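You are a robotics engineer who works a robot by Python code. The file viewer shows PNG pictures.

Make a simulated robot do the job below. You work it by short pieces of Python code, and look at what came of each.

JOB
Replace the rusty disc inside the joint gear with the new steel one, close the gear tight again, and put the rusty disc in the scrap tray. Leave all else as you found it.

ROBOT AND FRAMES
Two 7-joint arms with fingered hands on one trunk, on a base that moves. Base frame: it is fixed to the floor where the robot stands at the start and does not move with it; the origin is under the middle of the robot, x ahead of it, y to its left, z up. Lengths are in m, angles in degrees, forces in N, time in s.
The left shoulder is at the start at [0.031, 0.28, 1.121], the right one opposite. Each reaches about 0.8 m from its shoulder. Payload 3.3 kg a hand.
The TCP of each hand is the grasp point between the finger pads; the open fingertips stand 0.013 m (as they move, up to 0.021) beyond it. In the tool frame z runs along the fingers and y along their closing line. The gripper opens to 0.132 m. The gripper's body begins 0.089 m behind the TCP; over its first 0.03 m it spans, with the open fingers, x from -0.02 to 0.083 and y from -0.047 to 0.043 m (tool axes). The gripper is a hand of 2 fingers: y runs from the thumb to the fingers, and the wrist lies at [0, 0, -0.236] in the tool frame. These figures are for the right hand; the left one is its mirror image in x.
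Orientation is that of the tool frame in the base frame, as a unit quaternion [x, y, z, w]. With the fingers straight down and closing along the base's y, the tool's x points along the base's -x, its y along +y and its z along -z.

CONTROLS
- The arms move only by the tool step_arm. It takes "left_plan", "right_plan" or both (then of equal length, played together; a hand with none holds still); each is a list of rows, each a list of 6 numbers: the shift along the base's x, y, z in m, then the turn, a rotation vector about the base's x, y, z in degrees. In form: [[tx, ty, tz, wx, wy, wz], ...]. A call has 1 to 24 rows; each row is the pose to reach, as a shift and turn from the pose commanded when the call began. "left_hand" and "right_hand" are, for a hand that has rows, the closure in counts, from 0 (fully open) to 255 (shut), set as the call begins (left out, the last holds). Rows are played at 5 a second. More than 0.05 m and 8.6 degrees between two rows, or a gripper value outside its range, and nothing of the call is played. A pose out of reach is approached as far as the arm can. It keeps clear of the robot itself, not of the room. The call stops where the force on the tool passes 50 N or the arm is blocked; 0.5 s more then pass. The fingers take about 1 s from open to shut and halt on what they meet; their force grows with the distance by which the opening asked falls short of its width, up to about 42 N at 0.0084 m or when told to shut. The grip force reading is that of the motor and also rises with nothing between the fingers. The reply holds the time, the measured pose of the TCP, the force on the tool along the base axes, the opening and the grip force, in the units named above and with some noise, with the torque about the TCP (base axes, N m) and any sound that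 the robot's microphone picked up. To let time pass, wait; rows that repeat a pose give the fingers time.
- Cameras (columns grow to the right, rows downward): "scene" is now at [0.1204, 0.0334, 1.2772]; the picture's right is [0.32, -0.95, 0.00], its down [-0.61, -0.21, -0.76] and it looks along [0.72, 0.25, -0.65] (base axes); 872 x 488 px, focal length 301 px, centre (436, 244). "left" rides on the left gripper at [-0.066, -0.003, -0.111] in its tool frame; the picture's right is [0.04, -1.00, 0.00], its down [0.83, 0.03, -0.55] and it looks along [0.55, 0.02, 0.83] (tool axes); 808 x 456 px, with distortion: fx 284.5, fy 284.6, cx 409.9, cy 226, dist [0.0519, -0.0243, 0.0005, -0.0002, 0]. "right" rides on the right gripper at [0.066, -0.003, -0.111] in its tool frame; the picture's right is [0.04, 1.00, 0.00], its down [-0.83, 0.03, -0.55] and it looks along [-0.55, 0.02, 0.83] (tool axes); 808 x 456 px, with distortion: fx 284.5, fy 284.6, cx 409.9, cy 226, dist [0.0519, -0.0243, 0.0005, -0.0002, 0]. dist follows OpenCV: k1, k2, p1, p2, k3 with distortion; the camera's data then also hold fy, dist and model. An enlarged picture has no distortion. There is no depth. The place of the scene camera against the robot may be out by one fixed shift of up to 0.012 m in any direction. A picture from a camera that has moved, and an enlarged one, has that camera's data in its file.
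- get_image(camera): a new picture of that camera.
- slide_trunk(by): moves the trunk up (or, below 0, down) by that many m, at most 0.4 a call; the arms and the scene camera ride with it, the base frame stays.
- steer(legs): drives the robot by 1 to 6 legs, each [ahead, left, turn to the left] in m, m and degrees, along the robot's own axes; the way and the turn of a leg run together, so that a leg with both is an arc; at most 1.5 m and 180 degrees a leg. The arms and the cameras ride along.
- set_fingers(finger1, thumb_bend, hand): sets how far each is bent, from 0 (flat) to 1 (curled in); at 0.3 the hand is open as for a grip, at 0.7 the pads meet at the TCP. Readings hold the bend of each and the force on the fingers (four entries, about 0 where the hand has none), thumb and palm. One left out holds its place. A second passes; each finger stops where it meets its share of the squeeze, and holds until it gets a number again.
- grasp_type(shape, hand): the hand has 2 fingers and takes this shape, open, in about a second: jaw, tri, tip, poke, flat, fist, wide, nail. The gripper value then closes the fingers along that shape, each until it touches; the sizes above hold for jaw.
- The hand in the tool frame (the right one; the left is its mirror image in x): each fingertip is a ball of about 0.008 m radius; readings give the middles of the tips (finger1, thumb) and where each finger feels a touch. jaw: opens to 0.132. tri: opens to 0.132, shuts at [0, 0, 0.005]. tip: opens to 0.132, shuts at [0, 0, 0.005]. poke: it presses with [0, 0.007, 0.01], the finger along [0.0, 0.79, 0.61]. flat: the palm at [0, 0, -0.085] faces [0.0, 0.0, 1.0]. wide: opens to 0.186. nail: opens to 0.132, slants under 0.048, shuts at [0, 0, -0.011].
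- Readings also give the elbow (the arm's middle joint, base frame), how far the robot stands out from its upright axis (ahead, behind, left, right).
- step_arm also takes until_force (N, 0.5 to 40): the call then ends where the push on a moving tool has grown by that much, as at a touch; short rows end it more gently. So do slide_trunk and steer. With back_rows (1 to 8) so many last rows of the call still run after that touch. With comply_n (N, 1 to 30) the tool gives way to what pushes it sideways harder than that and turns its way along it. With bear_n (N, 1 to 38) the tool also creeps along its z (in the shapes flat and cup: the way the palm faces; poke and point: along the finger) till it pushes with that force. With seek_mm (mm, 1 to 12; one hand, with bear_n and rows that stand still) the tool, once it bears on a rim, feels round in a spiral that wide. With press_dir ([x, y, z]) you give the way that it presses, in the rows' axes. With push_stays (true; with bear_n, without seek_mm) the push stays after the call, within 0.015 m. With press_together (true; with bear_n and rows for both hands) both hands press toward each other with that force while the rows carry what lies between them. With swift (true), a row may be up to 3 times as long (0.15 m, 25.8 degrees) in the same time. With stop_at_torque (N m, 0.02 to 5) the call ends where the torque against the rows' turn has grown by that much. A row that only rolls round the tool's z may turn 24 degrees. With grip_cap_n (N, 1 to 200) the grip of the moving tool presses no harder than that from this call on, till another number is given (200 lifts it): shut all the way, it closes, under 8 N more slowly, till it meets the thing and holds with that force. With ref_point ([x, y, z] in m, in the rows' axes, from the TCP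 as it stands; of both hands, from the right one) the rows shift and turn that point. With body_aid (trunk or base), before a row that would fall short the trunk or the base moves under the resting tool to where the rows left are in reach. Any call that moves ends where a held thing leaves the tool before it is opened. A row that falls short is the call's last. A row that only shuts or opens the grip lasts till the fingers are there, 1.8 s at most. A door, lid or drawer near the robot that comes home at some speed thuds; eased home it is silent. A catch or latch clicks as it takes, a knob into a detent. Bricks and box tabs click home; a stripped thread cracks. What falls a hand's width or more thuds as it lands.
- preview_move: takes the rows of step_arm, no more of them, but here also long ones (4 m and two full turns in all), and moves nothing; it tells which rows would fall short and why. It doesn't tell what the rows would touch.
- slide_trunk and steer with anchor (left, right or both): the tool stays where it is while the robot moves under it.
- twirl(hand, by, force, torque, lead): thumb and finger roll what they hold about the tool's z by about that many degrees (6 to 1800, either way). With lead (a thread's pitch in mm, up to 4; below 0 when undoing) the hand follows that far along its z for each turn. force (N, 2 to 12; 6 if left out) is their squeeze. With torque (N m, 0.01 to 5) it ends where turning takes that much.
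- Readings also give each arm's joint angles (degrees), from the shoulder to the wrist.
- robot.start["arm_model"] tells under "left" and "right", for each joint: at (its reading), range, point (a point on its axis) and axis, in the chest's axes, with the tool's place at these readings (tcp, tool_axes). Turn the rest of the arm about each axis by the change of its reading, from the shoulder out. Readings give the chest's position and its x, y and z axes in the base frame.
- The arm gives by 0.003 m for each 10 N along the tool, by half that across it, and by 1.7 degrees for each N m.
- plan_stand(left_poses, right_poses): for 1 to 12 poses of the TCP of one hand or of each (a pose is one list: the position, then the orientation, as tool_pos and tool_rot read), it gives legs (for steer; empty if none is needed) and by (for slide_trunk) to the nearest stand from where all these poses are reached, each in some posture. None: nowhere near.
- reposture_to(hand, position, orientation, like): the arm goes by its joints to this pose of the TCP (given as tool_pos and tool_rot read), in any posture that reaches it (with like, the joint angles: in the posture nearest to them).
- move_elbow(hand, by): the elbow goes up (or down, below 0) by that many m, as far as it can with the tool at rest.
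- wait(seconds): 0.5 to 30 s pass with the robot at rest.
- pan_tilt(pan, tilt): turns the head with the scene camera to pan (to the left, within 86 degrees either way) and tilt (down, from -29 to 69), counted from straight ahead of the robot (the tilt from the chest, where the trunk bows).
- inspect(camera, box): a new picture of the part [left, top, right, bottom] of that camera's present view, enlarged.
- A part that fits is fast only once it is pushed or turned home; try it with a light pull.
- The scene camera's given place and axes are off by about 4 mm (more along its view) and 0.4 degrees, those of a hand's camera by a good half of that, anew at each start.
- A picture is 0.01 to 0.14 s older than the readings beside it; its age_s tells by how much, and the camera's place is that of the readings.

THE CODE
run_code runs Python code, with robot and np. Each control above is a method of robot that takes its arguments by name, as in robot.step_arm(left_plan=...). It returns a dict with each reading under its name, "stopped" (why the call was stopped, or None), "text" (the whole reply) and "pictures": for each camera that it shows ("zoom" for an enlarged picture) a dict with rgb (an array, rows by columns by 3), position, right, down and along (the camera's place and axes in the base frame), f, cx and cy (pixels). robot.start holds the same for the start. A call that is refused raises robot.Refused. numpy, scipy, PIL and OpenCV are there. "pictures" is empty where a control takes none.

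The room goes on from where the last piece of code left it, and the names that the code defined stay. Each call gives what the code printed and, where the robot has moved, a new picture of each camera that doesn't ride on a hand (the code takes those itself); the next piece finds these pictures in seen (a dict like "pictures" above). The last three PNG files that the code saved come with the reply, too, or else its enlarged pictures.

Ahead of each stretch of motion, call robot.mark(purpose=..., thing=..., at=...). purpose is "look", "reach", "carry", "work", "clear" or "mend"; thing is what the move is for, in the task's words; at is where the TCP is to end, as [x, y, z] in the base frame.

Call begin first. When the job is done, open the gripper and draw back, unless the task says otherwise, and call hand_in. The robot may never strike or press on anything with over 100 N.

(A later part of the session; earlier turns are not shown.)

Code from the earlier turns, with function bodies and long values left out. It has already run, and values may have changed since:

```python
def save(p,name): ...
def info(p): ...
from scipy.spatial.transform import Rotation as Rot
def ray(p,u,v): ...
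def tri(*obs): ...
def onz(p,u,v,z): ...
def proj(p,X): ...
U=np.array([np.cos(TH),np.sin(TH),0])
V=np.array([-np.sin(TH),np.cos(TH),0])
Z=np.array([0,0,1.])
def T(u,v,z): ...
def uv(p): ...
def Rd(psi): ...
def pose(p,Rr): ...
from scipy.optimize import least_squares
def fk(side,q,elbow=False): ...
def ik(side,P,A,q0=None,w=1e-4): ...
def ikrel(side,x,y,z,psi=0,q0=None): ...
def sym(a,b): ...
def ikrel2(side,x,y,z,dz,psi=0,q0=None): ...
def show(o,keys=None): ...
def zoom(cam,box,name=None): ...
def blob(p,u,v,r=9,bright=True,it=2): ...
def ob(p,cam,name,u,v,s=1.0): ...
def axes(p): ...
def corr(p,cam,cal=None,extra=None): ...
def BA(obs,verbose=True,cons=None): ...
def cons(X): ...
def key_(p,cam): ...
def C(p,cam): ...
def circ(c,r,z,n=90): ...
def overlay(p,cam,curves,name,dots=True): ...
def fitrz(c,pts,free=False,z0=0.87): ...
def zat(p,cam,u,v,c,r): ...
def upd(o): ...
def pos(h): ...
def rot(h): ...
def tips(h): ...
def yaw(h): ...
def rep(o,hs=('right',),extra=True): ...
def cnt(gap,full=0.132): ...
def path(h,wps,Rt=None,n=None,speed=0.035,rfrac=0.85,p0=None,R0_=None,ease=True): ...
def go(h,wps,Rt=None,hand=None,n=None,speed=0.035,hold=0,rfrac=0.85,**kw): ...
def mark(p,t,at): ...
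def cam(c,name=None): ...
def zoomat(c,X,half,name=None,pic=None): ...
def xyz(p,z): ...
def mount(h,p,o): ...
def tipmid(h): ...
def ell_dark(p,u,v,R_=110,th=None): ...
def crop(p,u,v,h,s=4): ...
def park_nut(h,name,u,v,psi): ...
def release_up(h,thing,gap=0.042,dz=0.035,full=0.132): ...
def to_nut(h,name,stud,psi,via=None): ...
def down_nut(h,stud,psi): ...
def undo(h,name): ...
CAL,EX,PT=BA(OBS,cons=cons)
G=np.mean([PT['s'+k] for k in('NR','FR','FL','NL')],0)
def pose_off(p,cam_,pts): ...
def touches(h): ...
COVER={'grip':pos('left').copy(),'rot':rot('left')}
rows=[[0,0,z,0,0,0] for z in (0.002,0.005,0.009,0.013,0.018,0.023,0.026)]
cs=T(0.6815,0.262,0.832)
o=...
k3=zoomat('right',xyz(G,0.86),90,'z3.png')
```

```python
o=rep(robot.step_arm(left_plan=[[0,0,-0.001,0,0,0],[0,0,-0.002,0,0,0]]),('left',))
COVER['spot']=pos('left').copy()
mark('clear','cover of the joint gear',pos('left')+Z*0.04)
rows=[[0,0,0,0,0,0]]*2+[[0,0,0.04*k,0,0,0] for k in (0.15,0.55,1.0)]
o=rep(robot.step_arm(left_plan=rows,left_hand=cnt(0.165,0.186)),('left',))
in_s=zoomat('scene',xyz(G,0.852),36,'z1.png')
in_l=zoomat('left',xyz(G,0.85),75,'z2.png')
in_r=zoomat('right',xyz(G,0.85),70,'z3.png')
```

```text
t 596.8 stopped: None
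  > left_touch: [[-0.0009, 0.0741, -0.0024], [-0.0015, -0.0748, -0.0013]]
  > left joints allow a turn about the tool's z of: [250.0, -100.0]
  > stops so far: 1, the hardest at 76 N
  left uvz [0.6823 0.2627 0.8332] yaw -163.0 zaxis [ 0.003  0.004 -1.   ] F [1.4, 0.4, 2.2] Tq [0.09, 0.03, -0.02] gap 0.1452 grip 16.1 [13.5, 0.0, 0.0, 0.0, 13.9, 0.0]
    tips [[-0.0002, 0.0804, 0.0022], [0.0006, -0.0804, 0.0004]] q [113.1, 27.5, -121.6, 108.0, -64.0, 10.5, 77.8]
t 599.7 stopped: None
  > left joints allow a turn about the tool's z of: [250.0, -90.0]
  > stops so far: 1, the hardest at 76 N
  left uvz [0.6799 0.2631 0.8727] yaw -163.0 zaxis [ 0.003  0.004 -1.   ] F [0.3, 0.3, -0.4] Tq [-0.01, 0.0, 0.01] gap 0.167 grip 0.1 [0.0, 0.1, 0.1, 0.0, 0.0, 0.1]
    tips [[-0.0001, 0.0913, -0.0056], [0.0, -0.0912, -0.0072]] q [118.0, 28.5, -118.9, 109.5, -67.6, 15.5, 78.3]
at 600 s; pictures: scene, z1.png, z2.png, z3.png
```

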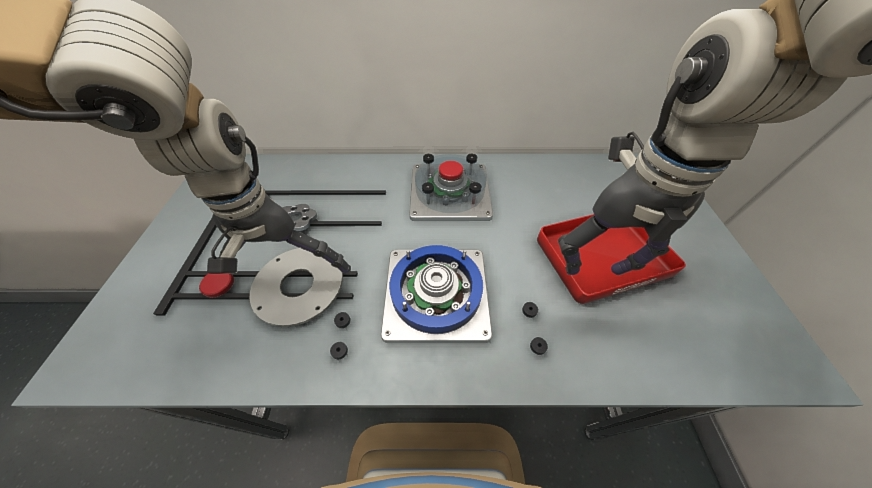

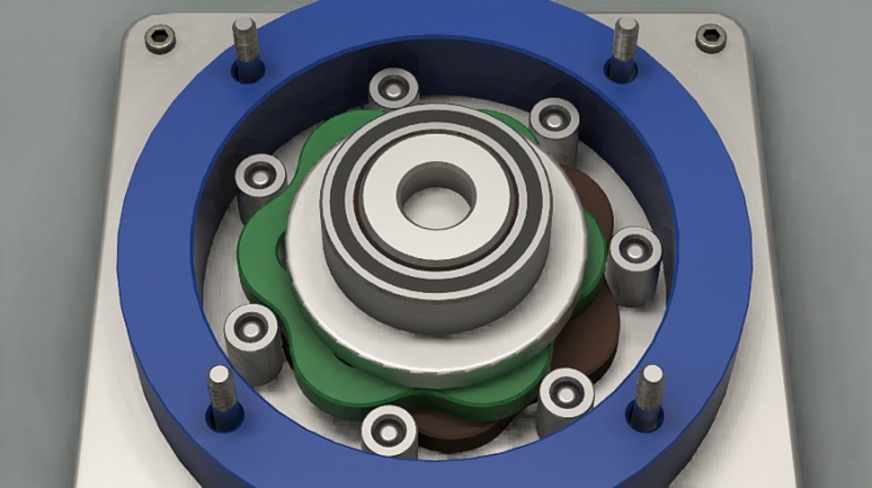

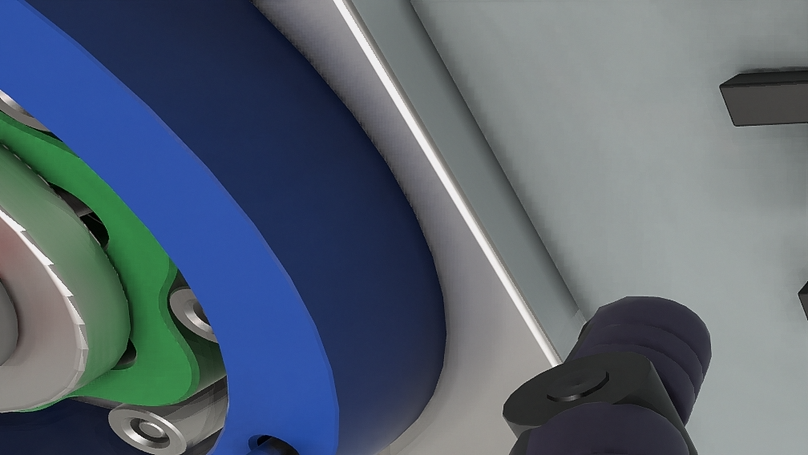

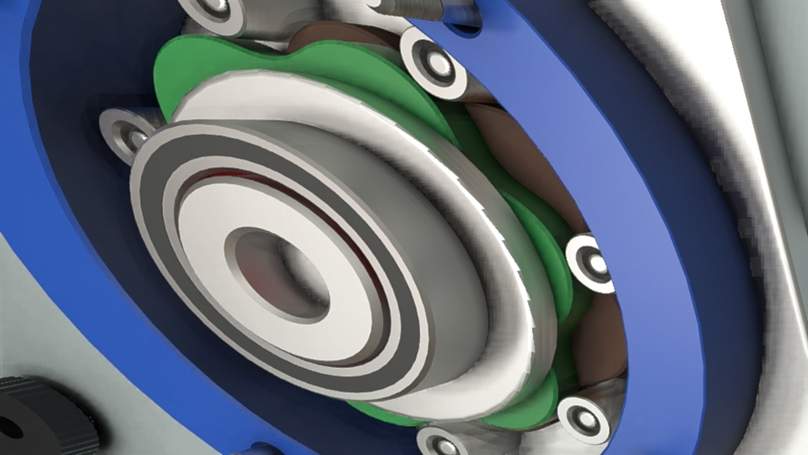

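```python
def refine(p,cam_,pts,st=0.0015,sr=0.15,verbose=True):
    def f(x):
        q=corr(p,cam_,CAL,x)
        return np.r_[np.concatenate([(proj(q,PT[n])-np.array(uv_))/1.2 for n,uv_ in pts.items()]),x[:3]/st,x[3:]/np.radians(sr)]
    s=least_squares(f,np.zeros(6),x_scale=1e-3)
    EX[key_(p,cam_)]=s.x
    if verbose: print('refine',cam_,(uv(s.x[:3])*1000).round(1),np.degrees(s.x[3:]).round(2),'res',np.abs(s.fun[:-6]).max().round(1)*1.2)
refine(in_s,'scene',{'sFL':(243,23),'sFR':(627,23),'sNL':(218.5,374),'sNR':(653,374),'bFL':(160,36),'bFR':(710.5,36)})
refine(k3,'right',{'sFR':(309,29),'sNR':(484,423),'sNL':(171,410),'bNR':(662,448)})
EX[key_(in_r,'right')]=EX[key_(k3,'right')]
qs=C(in_s,'scene');qr=C(in_r,'right')
ps={0:(394,87),1:(554,117),2:(635,248),3:(566,394),4:(389,431),5:(251,327),6:(260,175)}
pr={1:(437,62),2:(596,262),3:(585,418),4:(446,447),6:(133,137)}
def polar(X): d=uv(X)-uv(G);return np.array([np.hypot(d[0],d[1]),np.degrees(np.arctan2(d[1],d[0])),X[2]])
for i in pr:
    X,e=tri((qs,*ps[i]),(qr,*pr[i]));print(i,polar(X),e)
print('ring in',fitrz(G,[(in_s,'scene',[(191,250),(678,250),(435,34),(435,461)]),(in_r,'right',[(20,60),(627,340),(560,185)])],free=True))
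print('ring out',fitrz(G,[(in_s,'scene',[(118,250),(752,250)]),(in_r,'right',[(706,380),(620,160)]),(k3,'right',[(574,340)])],free=False))
print('flange top',fitrz(G,[(in_s,'scene',[(288,240),(585,240),(437,371)]),(in_r,'right',[(534,330),(400,127),(250,72)])],free=True))
```

```text
refine scene [ 0.4 -0.3  0.1] [-0.05  0.02  0.01] res 0.96
refine right [-0.3  1.2  0.9] [0.02 0.1  0.02] res 1.2
1 [  0.0482 -38.3831   0.8505] [0.0005, 0.0005]
2 [  0.0482 -89.4774   0.8505] [0.0003, 0.0003]
3 [   0.0481 -141.1567    0.85  ] [0.0, 0.0]
4 [  0.0481 167.7118   0.8502] [0.0001, 0.0001]
6 [ 0.0482 64.3073  0.8504] [0.0001, 0.0001]
ring in (array([ 0.0575,  0.8604, -0.0011, -0.0003]), np.float64(0.0005100888695112743))
ring out (array([0.0748, 0.8612]), np.float64(0.0020378270156994616))
flange top (array([ 0.0351,  0.858 , -0.0008, -0.0006]), np.float64(0.0002665427882315996))
at 600 s; pictures: none, as the robot has not moved
```

```python
Gc=G+U*0.0012
mark('reach','blue housing ring of the joint gear',xyz(Gc,0.8515))
o=go('left',[T(0.677,0.22,0.897),T(0.669,0.09,0.908),xyz(Gc,0.897),xyz(Gc,0.876)],Rd(197),hand=cnt(0.168,0.186),speed=0.035,hold=1)
in_l=zoomat('left',xyz(G,0.86),125,'z2.png')
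in_l2=zoomat('left',xyz(G,0.85),85,'z3.png')
c1=zoomat('scene',COVER['spot'],55,'z1.png')
print(uv(tips('left')[0]),uv(tips('left')[1]))
```

```text
t 602.8 stopped: None
  > left joints allow a turn about the tool's z of: [30.0, -80.0]
  > stops so far: 1, the hardest at 76 N
  left uvz [0.6693 0.0245 0.8744] yaw -162.9 zaxis [ 0.001 -0.006 -1.   ] F [0.4, 0.0, 0.6] Tq [-0.01, -0.02, -0.04] gap 0.1678 grip 0.1 [0.0, 0.0, 0.0, 0.0, 0.0, 0.0]
    tips [[-0.0001, 0.0922, -0.0057], [0.0, -0.0931, -0.0069]] q [114.2, -13.7, -111.5, 78.9, -67.3, 25.5, 93.7]
[ 0.6694 -0.0677  0.8807] [0.6691 0.1176 0.8807]
at 603 s; pictures: scene, z2.png, z3.png, z1.png
```

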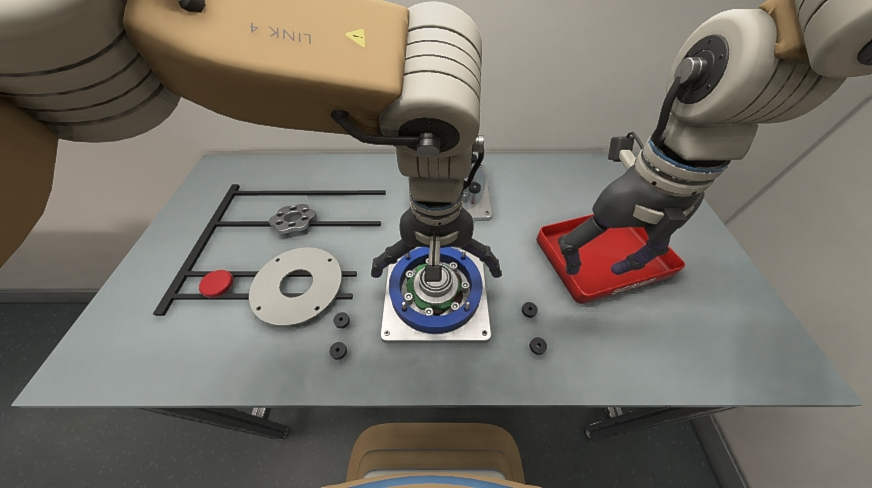

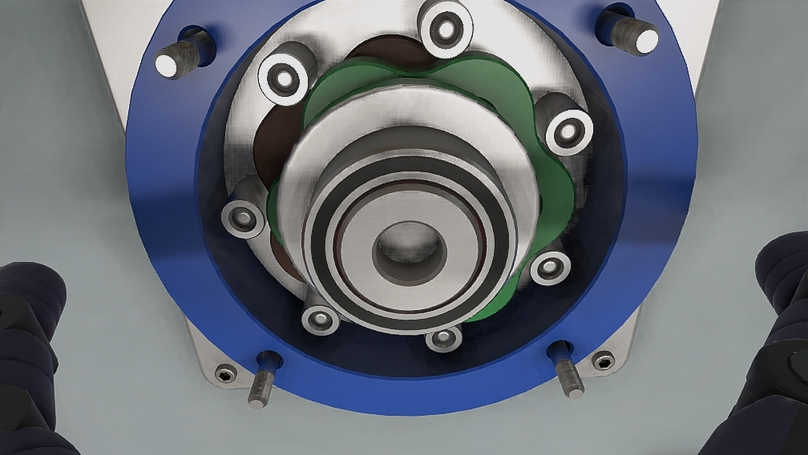

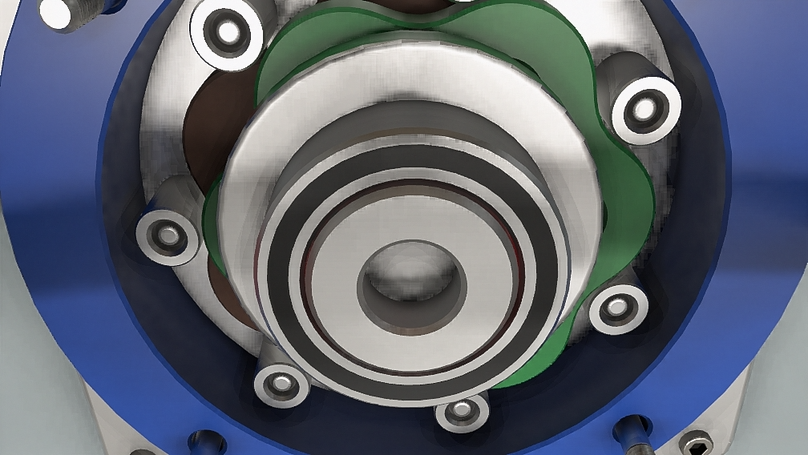

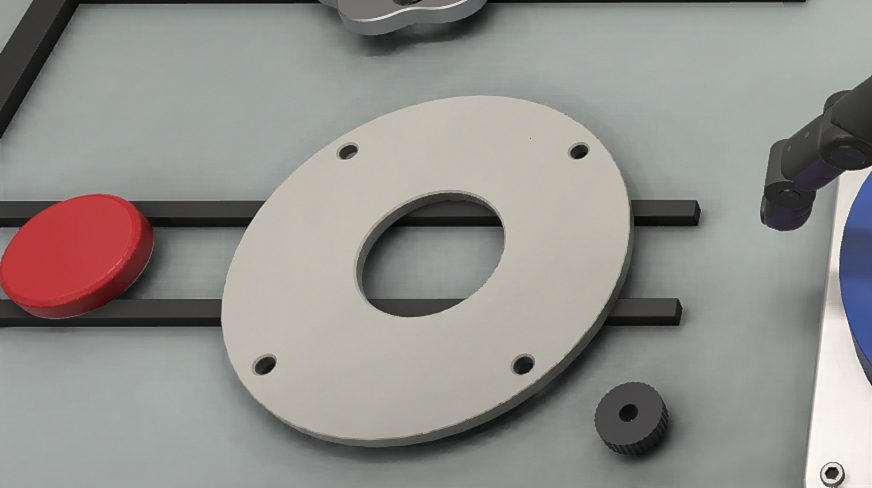

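```python
pts={'sNR':blob(in_l,166,66,14),'sNL':blob(in_l,647,40,14),'sFR':(256,404),'sFL':(577,394),'bFR':(226,375),'bFL':(604.5,362)}
refine(in_l,'left',pts)
def true_tcp(p,h):
    e=EX[key_(p,h)];cp=np.array(p['position'])
    return cp+e[:3]+Rot.from_rotvec(e[3:]).apply(pos(h)-cp)
tt=true_tcp(in_l,'left');print('true tcp',uv(tt))
ql=C(in_l,'left')
print('ring',fitrz(G,[(in_l,'left',[(125,150),(698,150),(410,416),(160,290),(670,255)])],free=True))
for i,p_ in {3:(284,79),4:(446,30),5:(568,131),6:(550,266),0:(444,337),1:(321,318),2:(242,217)}.items():
    ob(in_l,'left','p%d'%i,*p_,1.2);ob(in_s,'scene','p%d'%i,*ps[i],1.5)
    if i in pr: ob(in_r,'right','p%d'%i,*pr[i],1.5)
    X,e=tri((ql,*p_),(qs,*ps[i]),*([(qr,*pr[i])] if i in pr else []));PT['p%d'%i]=X;print(i,polar(X),e)
for n,v_ in pts.items(): ob(in_l,'left',n,*v_,1.2)
```

```text
refine left [-0.9 -0.9  1.4] [ 0.01 -0.03 -0.1 ] res 1.2
true tcp [0.6684 0.0235 0.8758]
ring (array([ 0.    ,  0.989 , -0.0615, -0.02  ]), np.float64(2.671578675627218e-09))
3 [   0.0481 -141.1391    0.8501] [0.0, 0.0, 0.0]
4 [  0.048  167.6907   0.8502] [0.0, 0.0, 0.0001]
5 [  0.0479 116.6261   0.8509] [0.0003, 0.0003]
6 [ 0.0482 64.5451  0.8501] [0.0006, 0.0003, 0.0004]
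0 [ 0.0509 12.6079  0.8466] [0.0003, 0.0003]
1 [  0.0481 -38.2697   0.85  ] [0.0004, 0.0007, 0.0004]
2 [  0.0482 -89.7245   0.8503] [0.0004, 0.0005, 0.0001]
at 603 s; pictures: none, as the robot has not moved
```

```python
d=T(0.6662,0.0258,0.852)-tt
o=go('left',[pos('left')+d*[1,1,0.5],pos('left')+d],Rd(197),hand=cnt(0.16,0.186),n=4,until_force=6)
o=rep(robot.step_arm(left_plan=[[0]*6]*4,left_hand=cnt(0.141,0.186),grip_cap_n=25),('left',))
print(touches('left'))
k1=zoomat('right',xyz(G,0.85)-V*0.075,60,'z3.png')
c1=zoomat('scene',xyz(G,0.86),50,'z1.png')
```

```text
t 604.3 stopped: None
  > left joints allow a turn about the tool's z of: [30.0, -80.0]
  > stops so far: 1, the hardest at 76 N
  left uvz [0.6648 0.028  0.8519] yaw -162.9 zaxis [-0.001  0.004 -1.   ] F [0.1, -0.7, 0.2] Tq [-0.01, 0.02, -0.03] gap 0.1619 grip 0.0 [0.0, 0.0, 0.1, 0.0, 0.0, 0.0]
    tips [[0.0002, 0.0887, -0.0037], [-0.0004, -0.0883, -0.0046]] q [111.0, -13.8, -112.8, 79.5, -66.4, 22.4, 94.3]
t 605.8 stopped: None
  > left_mean force: [0.75, -0.87, 1.14]
  > left_touch: [[0.0001, 0.076, -0.0067], [-0.0012, -0.0741, -0.0058]]
  > right_mean force: [0.05, 0.05, -0.04]
  > left joints allow a turn about the tool's z of: [30.0, -80.0]
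  > stops so far: 1, the hardest at 76 N
  left uvz [0.666  0.0278 0.8525] yaw -163.0 zaxis [ 0.001  0.004 -1.   ] F [1.8, -1.4, 2.9] Tq [0.04, 0.02, -0.03] gap 0.1497 grip 25.2 [24.5, 0.0, 0.1, 0.0, 22.4, 0.1]
    tips [[0.0002, 0.0801, 0.0001], [0.0001, -0.08, 0.0011]] q [111.2, -13.9, -112.8, 79.4, -66.4, 22.6, 94.2]
[array([ 0.6662, -0.0482,  0.8589]), array([0.6648, 0.1019, 0.8586])]
at 606 s; pictures: scene, z3.png, z1.png
```

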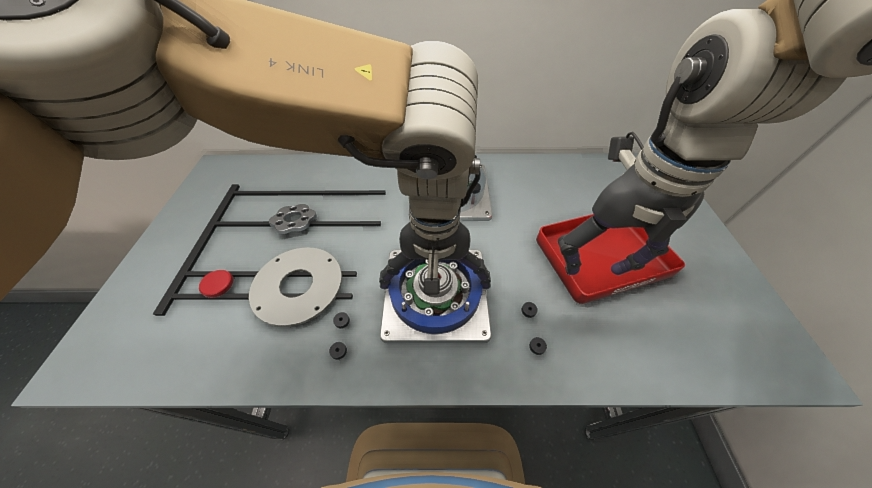

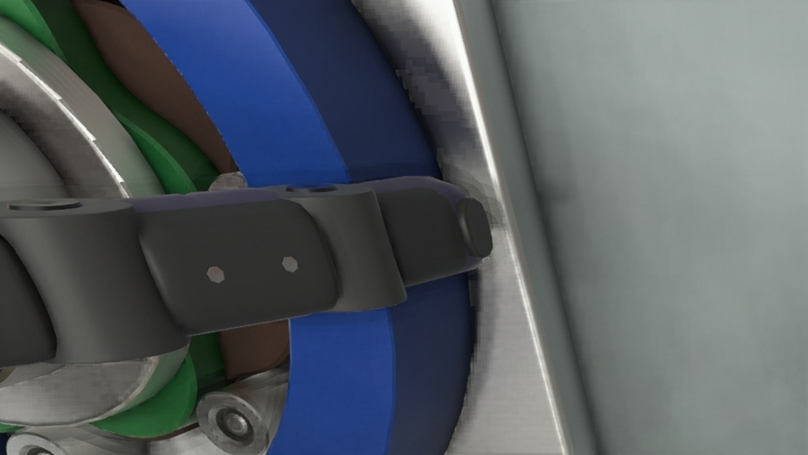

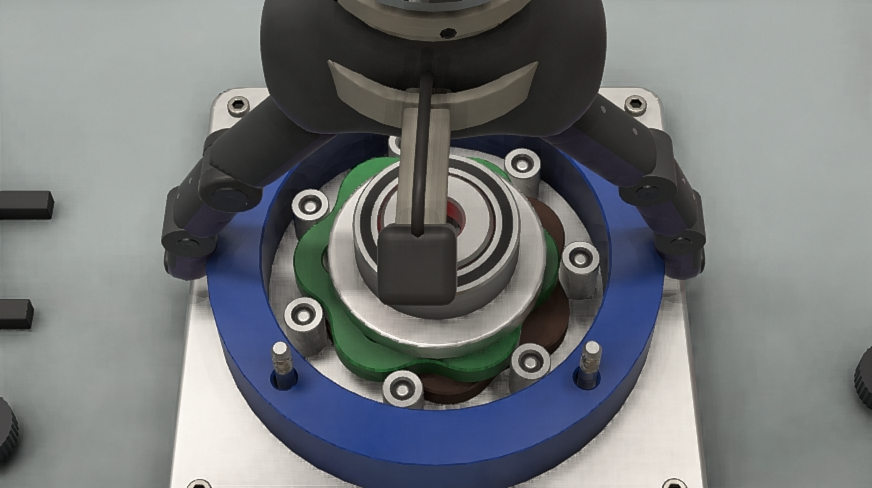

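```python
RING={'grip':pos('left').copy()}
mark('carry','blue housing ring of the joint gear',xyz(COVER['spot'],0.855))
lat=U*0.0008-V*0.0007
rows=[list(lat*k+Z*z)+[0,0,0] for k,z in ((0.6,0.0015),(1,0.003),(1,0.005),(1,0.007),(1,0.007),(1,0.007))]
o=rep(robot.step_arm(left_plan=rows,until_force=14),('left',))
print(touches('left'))
k1=zoomat('right',xyz(G,0.85)-V*0.075,60,'z3.png')
```

```text
t 607.2 stopped: None
  > left_mean force: [0.16, -0.03, -5.26]
  > left_touch: [[-0.001, 0.0756, -0.0056], [-0.0013, -0.0748, -0.0047]]
  > right_mean force: [-0.45, -0.09, -0.5]
  > left joints allow a turn about the tool's z of: [30.0, -80.0]
  > stops so far: 1, the hardest at 76 N
  left uvz [0.6672 0.0273 0.8557] yaw -163.0 zaxis [ 0.001  0.004 -1.   ] F [0.4, -0.6, -5.0] Tq [0.02, 0.0, -0.01] gap 0.1485 grip 25.0 [24.0, 0.0, 0.0, 0.0, 23.9, 0.1]
    tips [[0.0002, 0.0801, 0.0001], [-0.0002, -0.0816, 0.0013]] q [111.7, -13.9, -112.4, 79.3, -66.8, 23.0, 94.1]
[array([ 0.6663, -0.0483,  0.861 ]), array([0.6659, 0.1021, 0.8607])]
at 607 s; pictures: scene, z3.png
```

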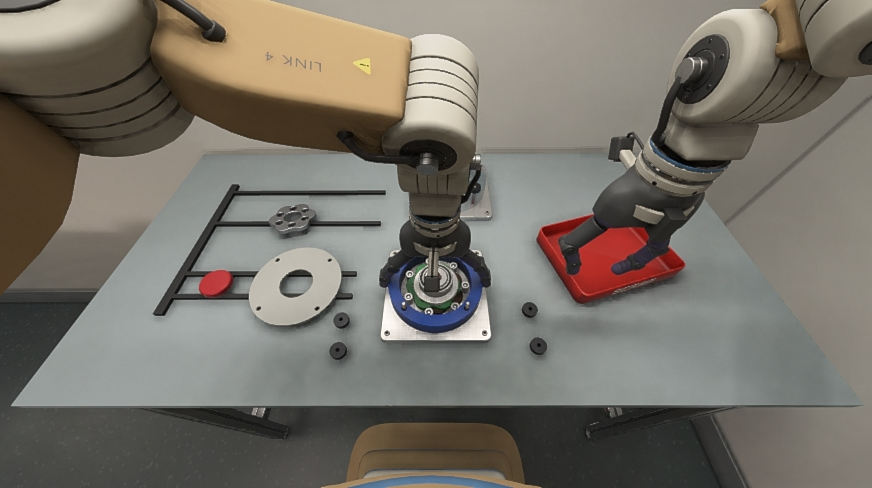

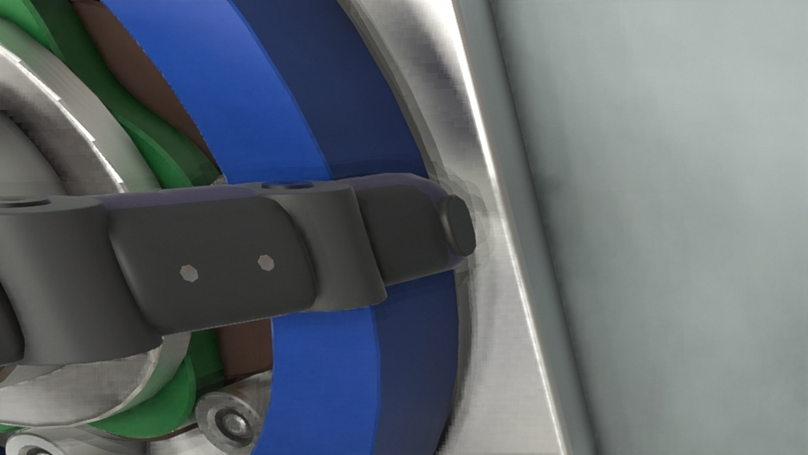

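```python
RING['free']=pos('left').copy()
rows=[[0,0,z,0,0,0] for z in (0.003,0.008,0.013,0.018,0.023,0.028,0.033,0.038,0.043,0.048,0.052)]
o=rep(robot.step_arm(left_plan=rows,until_force=5),('left',))
print(touches('left'))
k1=zoomat('right',xyz(G,0.87),120,'z3.png')
rg0=cam('left','z2.png')
q=C(c1,'scene')
```

```text
t 609.9 stopped: None
  > left_touch: [[-0.0006, 0.074, -0.0047], [-0.0012, -0.0761, -0.0052]]
  > left joints allow a turn about the tool's z of: [30.0, -80.0]
  > stops so far: 1, the hardest at 76 N
  left uvz [0.6673 0.0274 0.9092] yaw -163.0 zaxis [ 0.001  0.004 -1.   ] F [-0.1, -0.1, -5.9] Tq [0.0, -0.02, 0.0] gap 0.1472 grip 24.4 [24.1, 0.0, 0.1, 0.1, 23.9, 0.1]
    tips [[0.0001, 0.079, 0.0011], [-0.0002, -0.0813, -0.0002]] q [118.1, -13.0, -108.4, 78.7, -71.0, 29.0, 92.5]
[array([ 0.6667, -0.0466,  0.9136]), array([0.666 , 0.1035, 0.9147])]
at 610 s; pictures: scene, z3.png, z2.png
```

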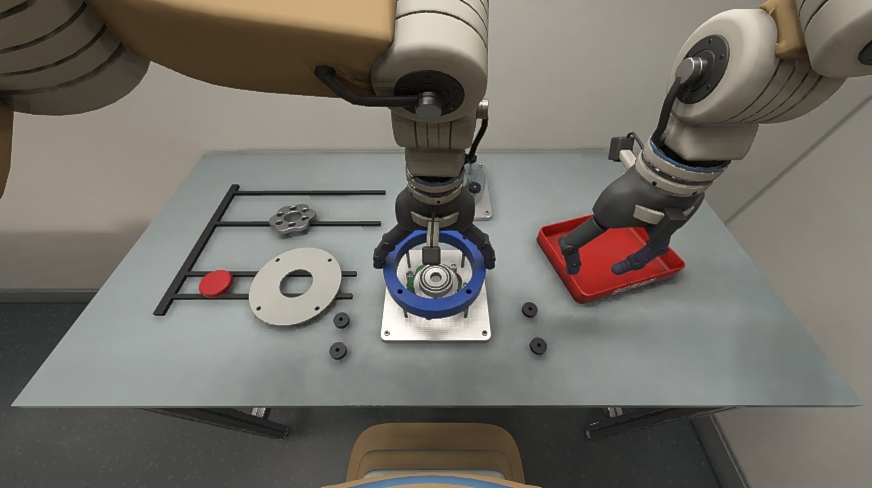

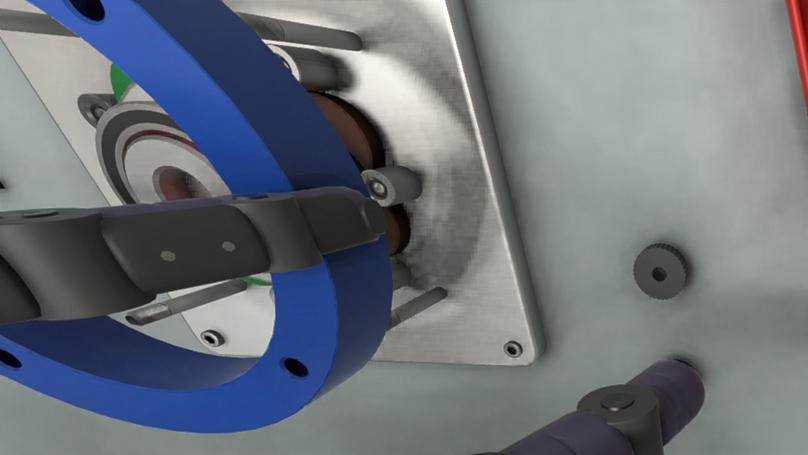

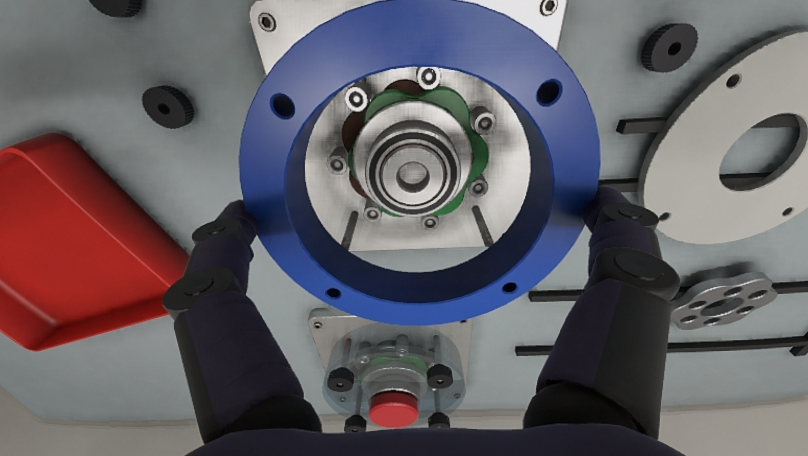

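```python
rs=T(0.6815,0.2628,0.8545)
mark('carry','blue housing ring of the joint gear',rs)
o=go('left',[T(0.672,0.10,0.914),T(0.679,0.22,0.902),xyz(rs,0.880),xyz(rs,0.866)],Rd(197),speed=0.022)
print(touches('left'))
if not o['stopped']:
    o=go('left',[xyz(rs,0.849)],Rd(197),n=7,until_force=5)
    print(touches('left'))
c1=zoomat('scene',rs,55,'z1.png')
c2=cam('left','z2.png')
```

```text
t 614.2 stopped: None
  > left_touch: [[-0.0012, 0.0737, -0.0043], [-0.0007, -0.0763, -0.0037]]
  > left joints allow a turn about the tool's z of: [250.0, -100.0]
  > stops so far: 1, the hardest at 76 N
  left uvz [0.6816 0.2617 0.8676] yaw -162.9 zaxis [-0.008  0.003 -1.   ] F [-0.9, -0.2, -5.9] Tq [-0.01, 0.01, 0.0] gap 0.1469 grip 24.6 [24.0, 0.0, 0.1, 0.0, 23.8, 0.1]
    tips [[0.0001, 0.079, 0.0011], [-0.0001, -0.0815, 0.0001]] q [117.1, 28.2, -118.8, 108.6, -67.7, 15.5, 77.8]
[array([0.6806, 0.1879, 0.8717]), array([0.6807, 0.3379, 0.8715])]
t 615.9 stopped: stopped in row 6 (left hand): the force on the tool changed by as much as was asked; the commanded pose now lies on the row's line, as far along as the tool got
  > left_touch: [[-0.0002, 0.0746, -0.0024], [-0.0005, -0.0732, -0.0011]]
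  > left joints allow a turn about the tool's z of: [250.0, -100.0]
  > stops so far: 1, the hardest at 76 N
  > stopped in row 6 (left hand): the force on the tool changed by as much as was asked; the commanded pose now lies on the row's line, as far along as the tool got
  left uvz [0.6829 0.2626 0.8605] yaw -163.0 zaxis [ 0.002 -0.    -1.   ] F [1.3, 1.3, 5.5] Tq [-0.04, -0.03, 0.0] gap 0.137 grip 18.4 [17.9, 0.0, 0.0, 0.1, 18.3, 0.0]
    tips [[0.0, 0.0769, 0.0027], [0.0009, -0.0762, 0.004]] q [116.1, 28.4, -119.0, 108.6, -67.3, 13.9, 77.6]
[array([0.6827, 0.188 , 0.8629]), array([0.6824, 0.3358, 0.8616])]
at 616 s; pictures: scene, z1.png, z2.png
```

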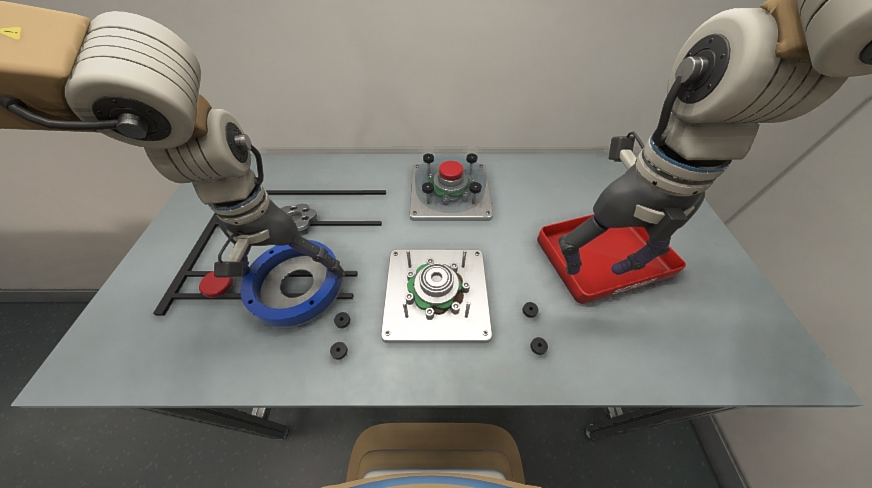

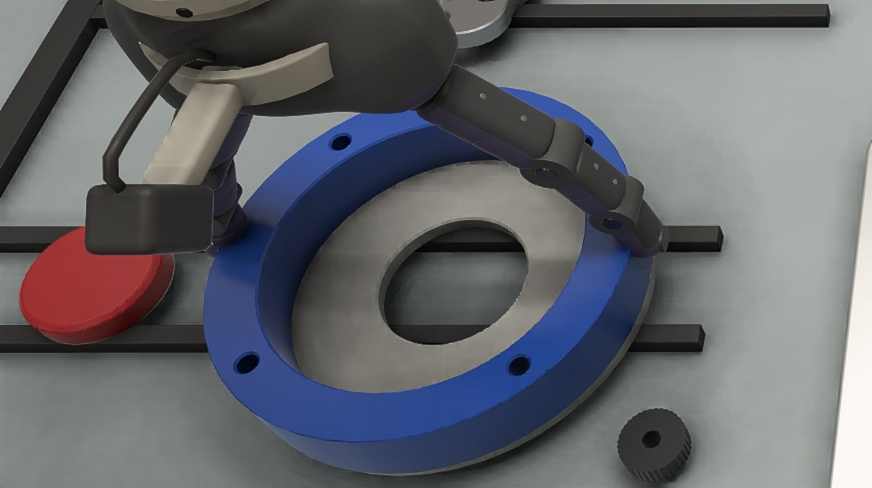

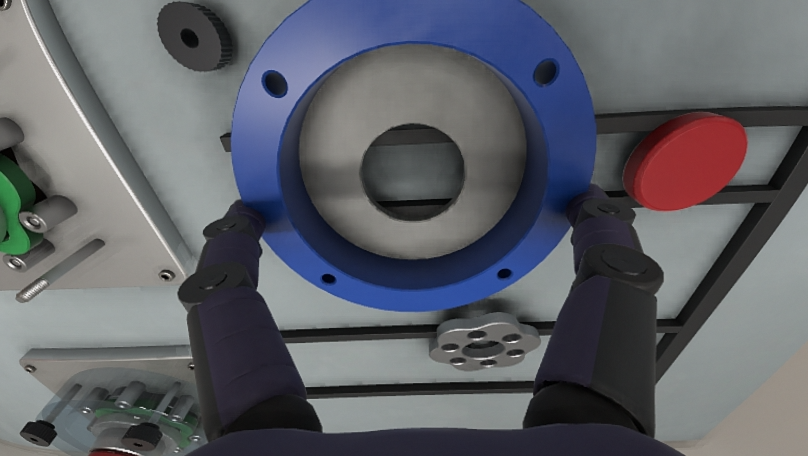

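```python
RING['spot']=pos('left').copy()
mark('clear','blue housing ring of the joint gear',pos('left')+Z*0.04)
rows=[[0,0,0,0,0,0]]*2+[[0,0,0.04*k,0,0,0] for k in (0.15,0.55,1.0)]
o=rep(robot.step_arm(left_plan=rows,left_hand=cnt(0.165,0.186)),('left',))
b_s=zoomat('scene',xyz(G,0.852),40,'z1.png')
b_l=zoomat('left',xyz(G,0.85),80,'z2.png')
b_r=zoomat('right',xyz(G,0.85),80,'z3.png')
```

```text
t 619.0 stopped: None
  > left joints allow a turn about the tool's z of: [250.0, -90.0]
  > stops so far: 1, the hardest at 76 N
  left uvz [0.6825 0.2641 0.8961] yaw -163.3 zaxis [ 0.001 -0.006 -1.   ] F [-0.4, 0.3, -0.5] Tq [-0.02, 0.03, 0.0] gap 0.1635 grip 0.1 [0.1, 0.0, 0.0, 0.1, 0.0, 0.0]
    tips [[-0.0001, 0.0915, -0.0057], [0.0004, -0.0907, -0.0056]] q [120.6, 29.6, -116.6, 109.0, -70.4, 19.0, 76.5]
at 619 s; pictures: scene, z1.png, z2.png, z3.png
```

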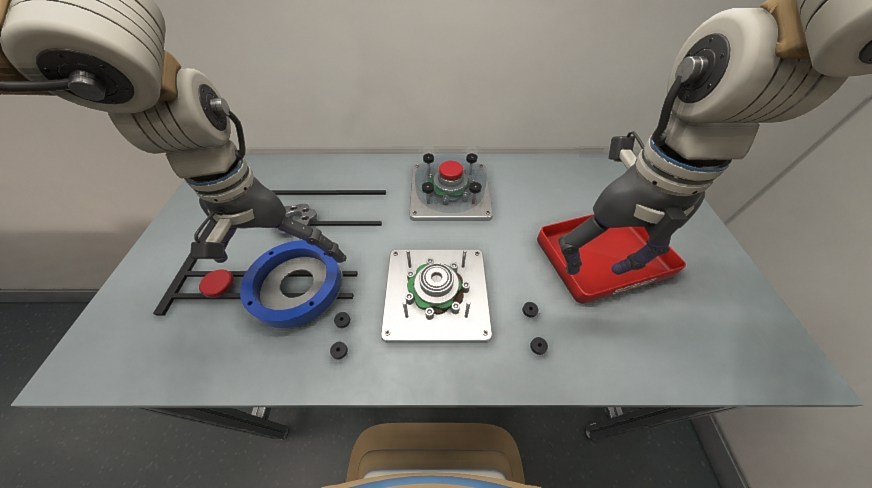

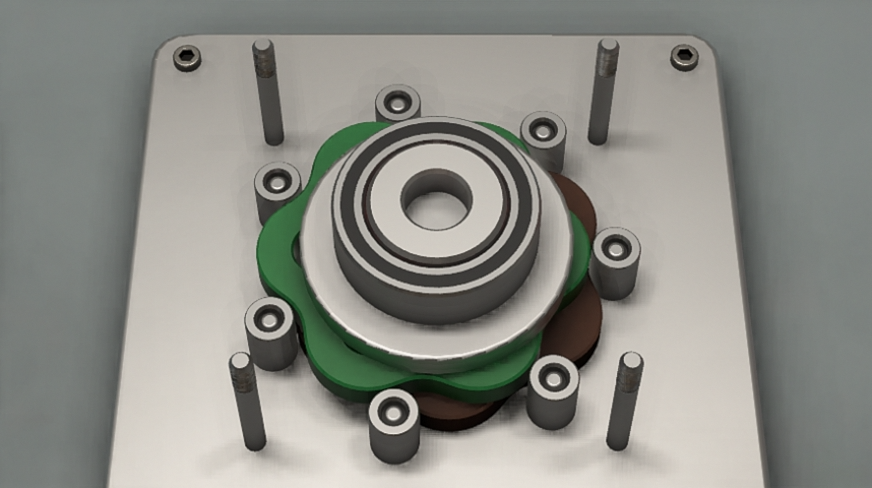

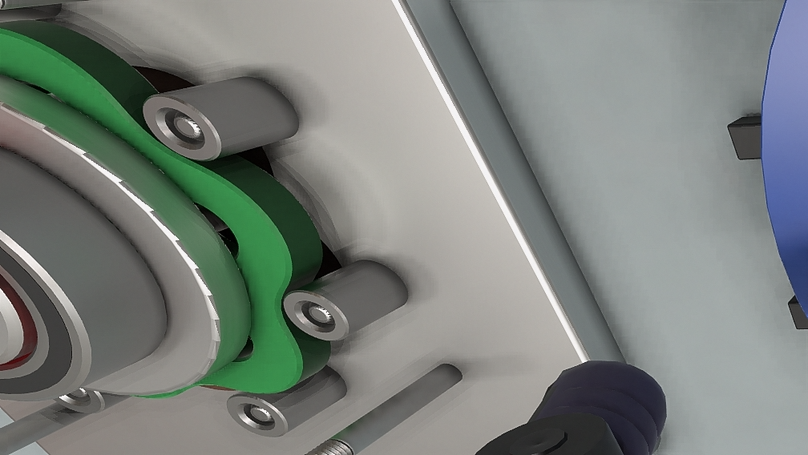

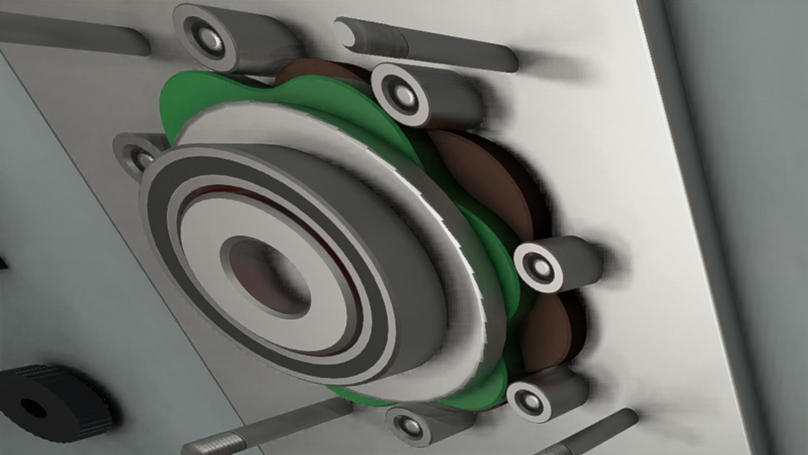

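```python
refine(b_s,'scene',{'sFL':(262,44.5),'sFR':(609,44.5),'sNL':(239,359),'sNR':(631,359),'bFL':(186.5,55),'bFR':(684.5,55)})
refine(b_r,'right',{'sFR':(344,33),'sNL':(191,449)})
qs=C(b_s,'scene');qr=C(b_r,'right');ql=C(b_l,'left')
x,e=fitrz(G,[(b_s,'scene',[(334,205),(540,205),(437,117),(437,294)]),(b_r,'right',[(139,205),(393,330),(345,383),(200,148)])],free=True);print('bearing',x,e)
BC=G+np.r_[x[2:4],0];print(uv(BC))
print('bearing bottom',zat(b_s,'scene',437,324,BC,0.0275),'flange top/bot',zat(b_s,'scene',437,362,BC,0.036),zat(b_s,'scene',437,373,BC,0.036))
print('roller top/bot',zat(b_s,'scene',394,435,PT['p4'],0.0065),zat(b_s,'scene',394,464,PT['p4'],0.0065),'stud foot',zat(b_s,'scene',255,451,PT['sNL'],0.003))
mark('reach','bearing of the joint gear',xyz(BC,0.873))
o=go('right',[T(0.655,-0.06,0.93),xyz(BC,0.908)-V*0.003,xyz(BC,0.895)],Rd(107),hand=cnt(0.072),hold=1)
a=zoomat('right',xyz(G,0.86),130,'z1.png')
```

```text
refine scene [-0.2 -0.6  0.4] [-0.03 -0.    0.05] res 1.2
refine right [ 0.2 -1.3  2.7] [0.07 0.06 0.13] res 1.44
bearing [ 0.0262  0.8759 -0.0011 -0.0007] 0.0002469989929827984
[0.665  0.0259 0.8787]
bearing bottom 0.8623178413777131 flange top/bot 0.8583169263998078 0.8521704740830163
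roller top/bot 0.8505973058778248 0.8329897956835325 stud foot 0.8328370452562219
t 624.2 stopped: None
  > right joints allow a turn about the tool's z of: [170.0, -90.0]
  > stops so far: 1, the hardest at 76 N
  right uvz [0.6656 0.0255 0.8937] yaw 107.1 zaxis [-0.001 -0.006 -1.   ] F [0.2, -1.2, 0.0] Tq [0.0, 0.0, 0.0] gap 0.0715 grip 0.0 [0.0, 0.1, 0.0, 0.1, 0.1, 0.0]
    tips [[0.0005, 0.0441, 0.0047], [-0.0002, -0.0441, 0.0052]] q [116.8, -11.5, -109.4, 81.7, -69.4, 26.9, 4.1]
at 624 s; pictures: scene, z1.png
```

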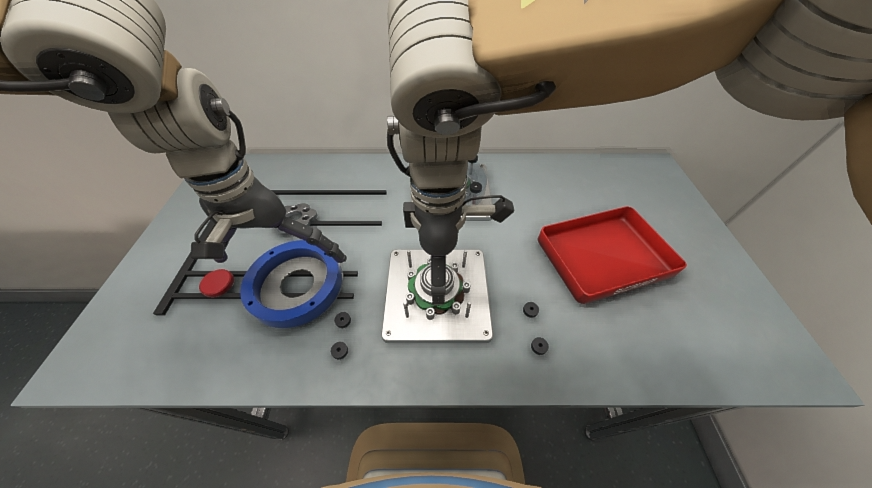

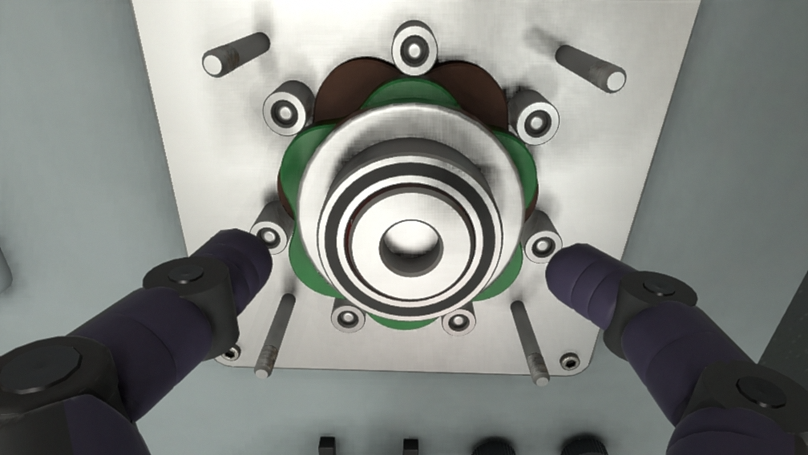

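```python
mesh0=a
ang0=0.3
for i,an in {0:12.86,1:-38.57,2:-90,3:-141.43,4:167.14,5:115.71,6:64.29}.items():
    PT['p%d'%i]=T(*(uv(G)[:2]+0.048*np.array([np.cos(np.radians(an+ang0)),np.sin(np.radians(an+ang0))])),0.8502)
pts={'sFR':blob(a,212,65,11),'sNR':blob(a,616,81,11),'sFL':(262,373),'sNL':(543,382),'bNL':(570,362),'p2':(415,51),'p1':(284,115),'p3':(537,120),'p0':(269,236),'p4':(541,245),'p6':(348,317),'p5':(458,319)}
refine(a,'right',pts)
tt=true_tcp(a,'right');print(uv(tt))
qa=C(a,'right')
print('bearing',fitrz(G,[(b_s,'scene',[(334,205),(540,205),(437,117),(437,294)]),(a,'right',[(317,240),(503,243),(410,319),(411,157)])],free=True))
d=xyz(BC,0.8732)-tt
o=go('right',[pos('right')+d*[1,1,0.5],pos('right')+d],Rd(107),n=4,until_force=6)
o=rep(robot.step_arm(right_plan=[[0]*6]*2,right_hand=255,grip_cap_n=15),('right',))
print(touches('right'))
```

```text
refine right [ 1.2 -0.7  1.3] [ 0.13  0.04 -0.06] res 2.88
[0.6669 0.025  0.8952]
bearing (array([ 0.0263,  0.8749, -0.0006, -0.0005]), np.float64(0.0006371116609188397))
t 625.6 stopped: None
  > right joints allow a turn about the tool's z of: [170.0, -90.0]
  > stops so far: 1, the hardest at 76 N
  right uvz [0.6641 0.026  0.8735] yaw 107.1 zaxis [-0.004  0.002 -1.   ] F [-0.9, -0.2, -1.5] Tq [0.02, -0.01, 0.0] gap 0.0715 grip 0.1 [0.1, 0.0, 0.0, 0.1, 0.1, 0.0]
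    tips [[0.0005, 0.0441, 0.0047], [-0.0002, -0.0441, 0.0052]] q [113.8, -11.4, -110.3, 82.4, -67.9, 23.9, 4.9]
t 627.5 stopped: None
  > left_mean force: [-0.1, 0.03, -0.08]
  > right_mean force: [-0.06, -0.14, 0.02]
  > right_touch: [[0.0007, 0.0267, 0.0054], [-0.0001, -0.0278, 0.0042]]
  > right joints allow a turn about the tool's z of: [170.0, -90.0]
  > stops so far: 1, the hardest at 76 N
  right uvz [0.6642 0.026  0.873 ] yaw 107.1 zaxis [-0.004  0.002 -1.   ] F [0.1, 1.1, -0.2] Tq [-0.03, -0.05, 0.02] gap 0.0478 grip 15.1 [14.6, 0.0, 0.0, 0.1, 14.8, 0.0]
    tips [[0.0006, 0.0313, 0.0048], [0.0009, -0.0342, 0.0056]] q [113.8, -11.5, -110.3, 82.4, -67.9, 23.8, 4.9]
[array([0.6375, 0.0253, 0.8677]), array([0.692 , 0.0262, 0.8687])]
at 627 s; pictures: scene
```

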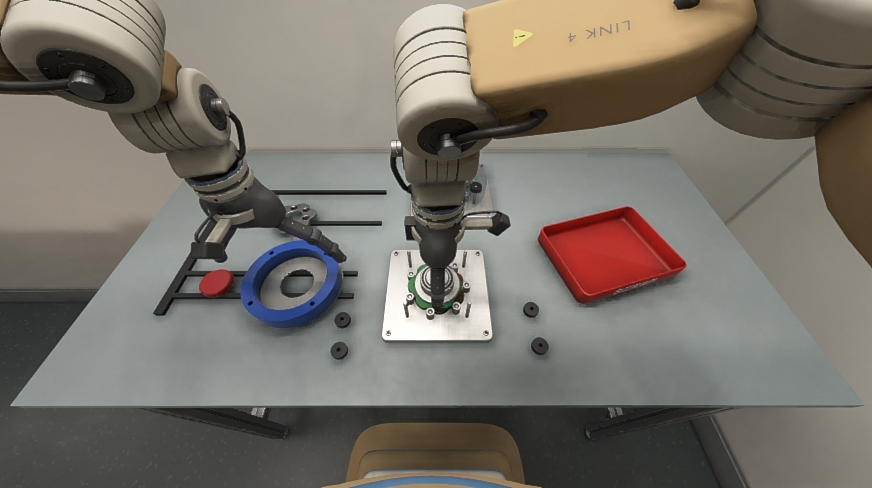

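```python
BRG={'grip':pos('right').copy(),'rot':rot('right')}
BRG['pic0']=zoomat('right',xyz(G,0.865),130)
bs=T(0.718,-0.12,0.8355)
mark('carry','bearing of the joint gear',bs)
rows=[[0,0,z,0,0,0] for z in (0.002,0.004,0.006,0.008,0.008,0.008)]
o=rep(robot.step_arm(right_plan=rows,until_force=10),('right',))
print(touches('right'))
b_l=zoomat('left',xyz(G,0.86),85,'z2.png')
a=zoomat('right',xyz(G,0.865),130,'z1.png')
```

```text
t 628.9 stopped: None
  > left_mean force: [-0.35, 0.32, 0.0]
  > right_mean force: [-0.01, 0.31, -1.08]
  > right_touch: [[0.0, 0.0258, 0.0048], [0.0004, -0.0279, 0.0052]]
  > right joints allow a turn about the tool's z of: [170.0, -90.0]
  > stops so far: 1, the hardest at 76 N
  right uvz [0.6649 0.0266 0.8815] yaw 107.1 zaxis [-0.004  0.002 -1.   ] F [-0.7, 0.9, -2.4] Tq [0.01, -0.02, 0.01] gap 0.0478 grip 15.3 [14.6, 0.0, 0.0, 0.1, 14.7, 0.0]
    tips [[0.0006, 0.0313, 0.0048], [0.0009, -0.0342, 0.0056]] q [114.8, -11.4, -109.7, 82.3, -68.5, 24.8, 4.7]
[array([0.6391, 0.0265, 0.8768]), array([0.6928, 0.0262, 0.8762])]
at 629 s; pictures: scene, z2.png, z1.png
```

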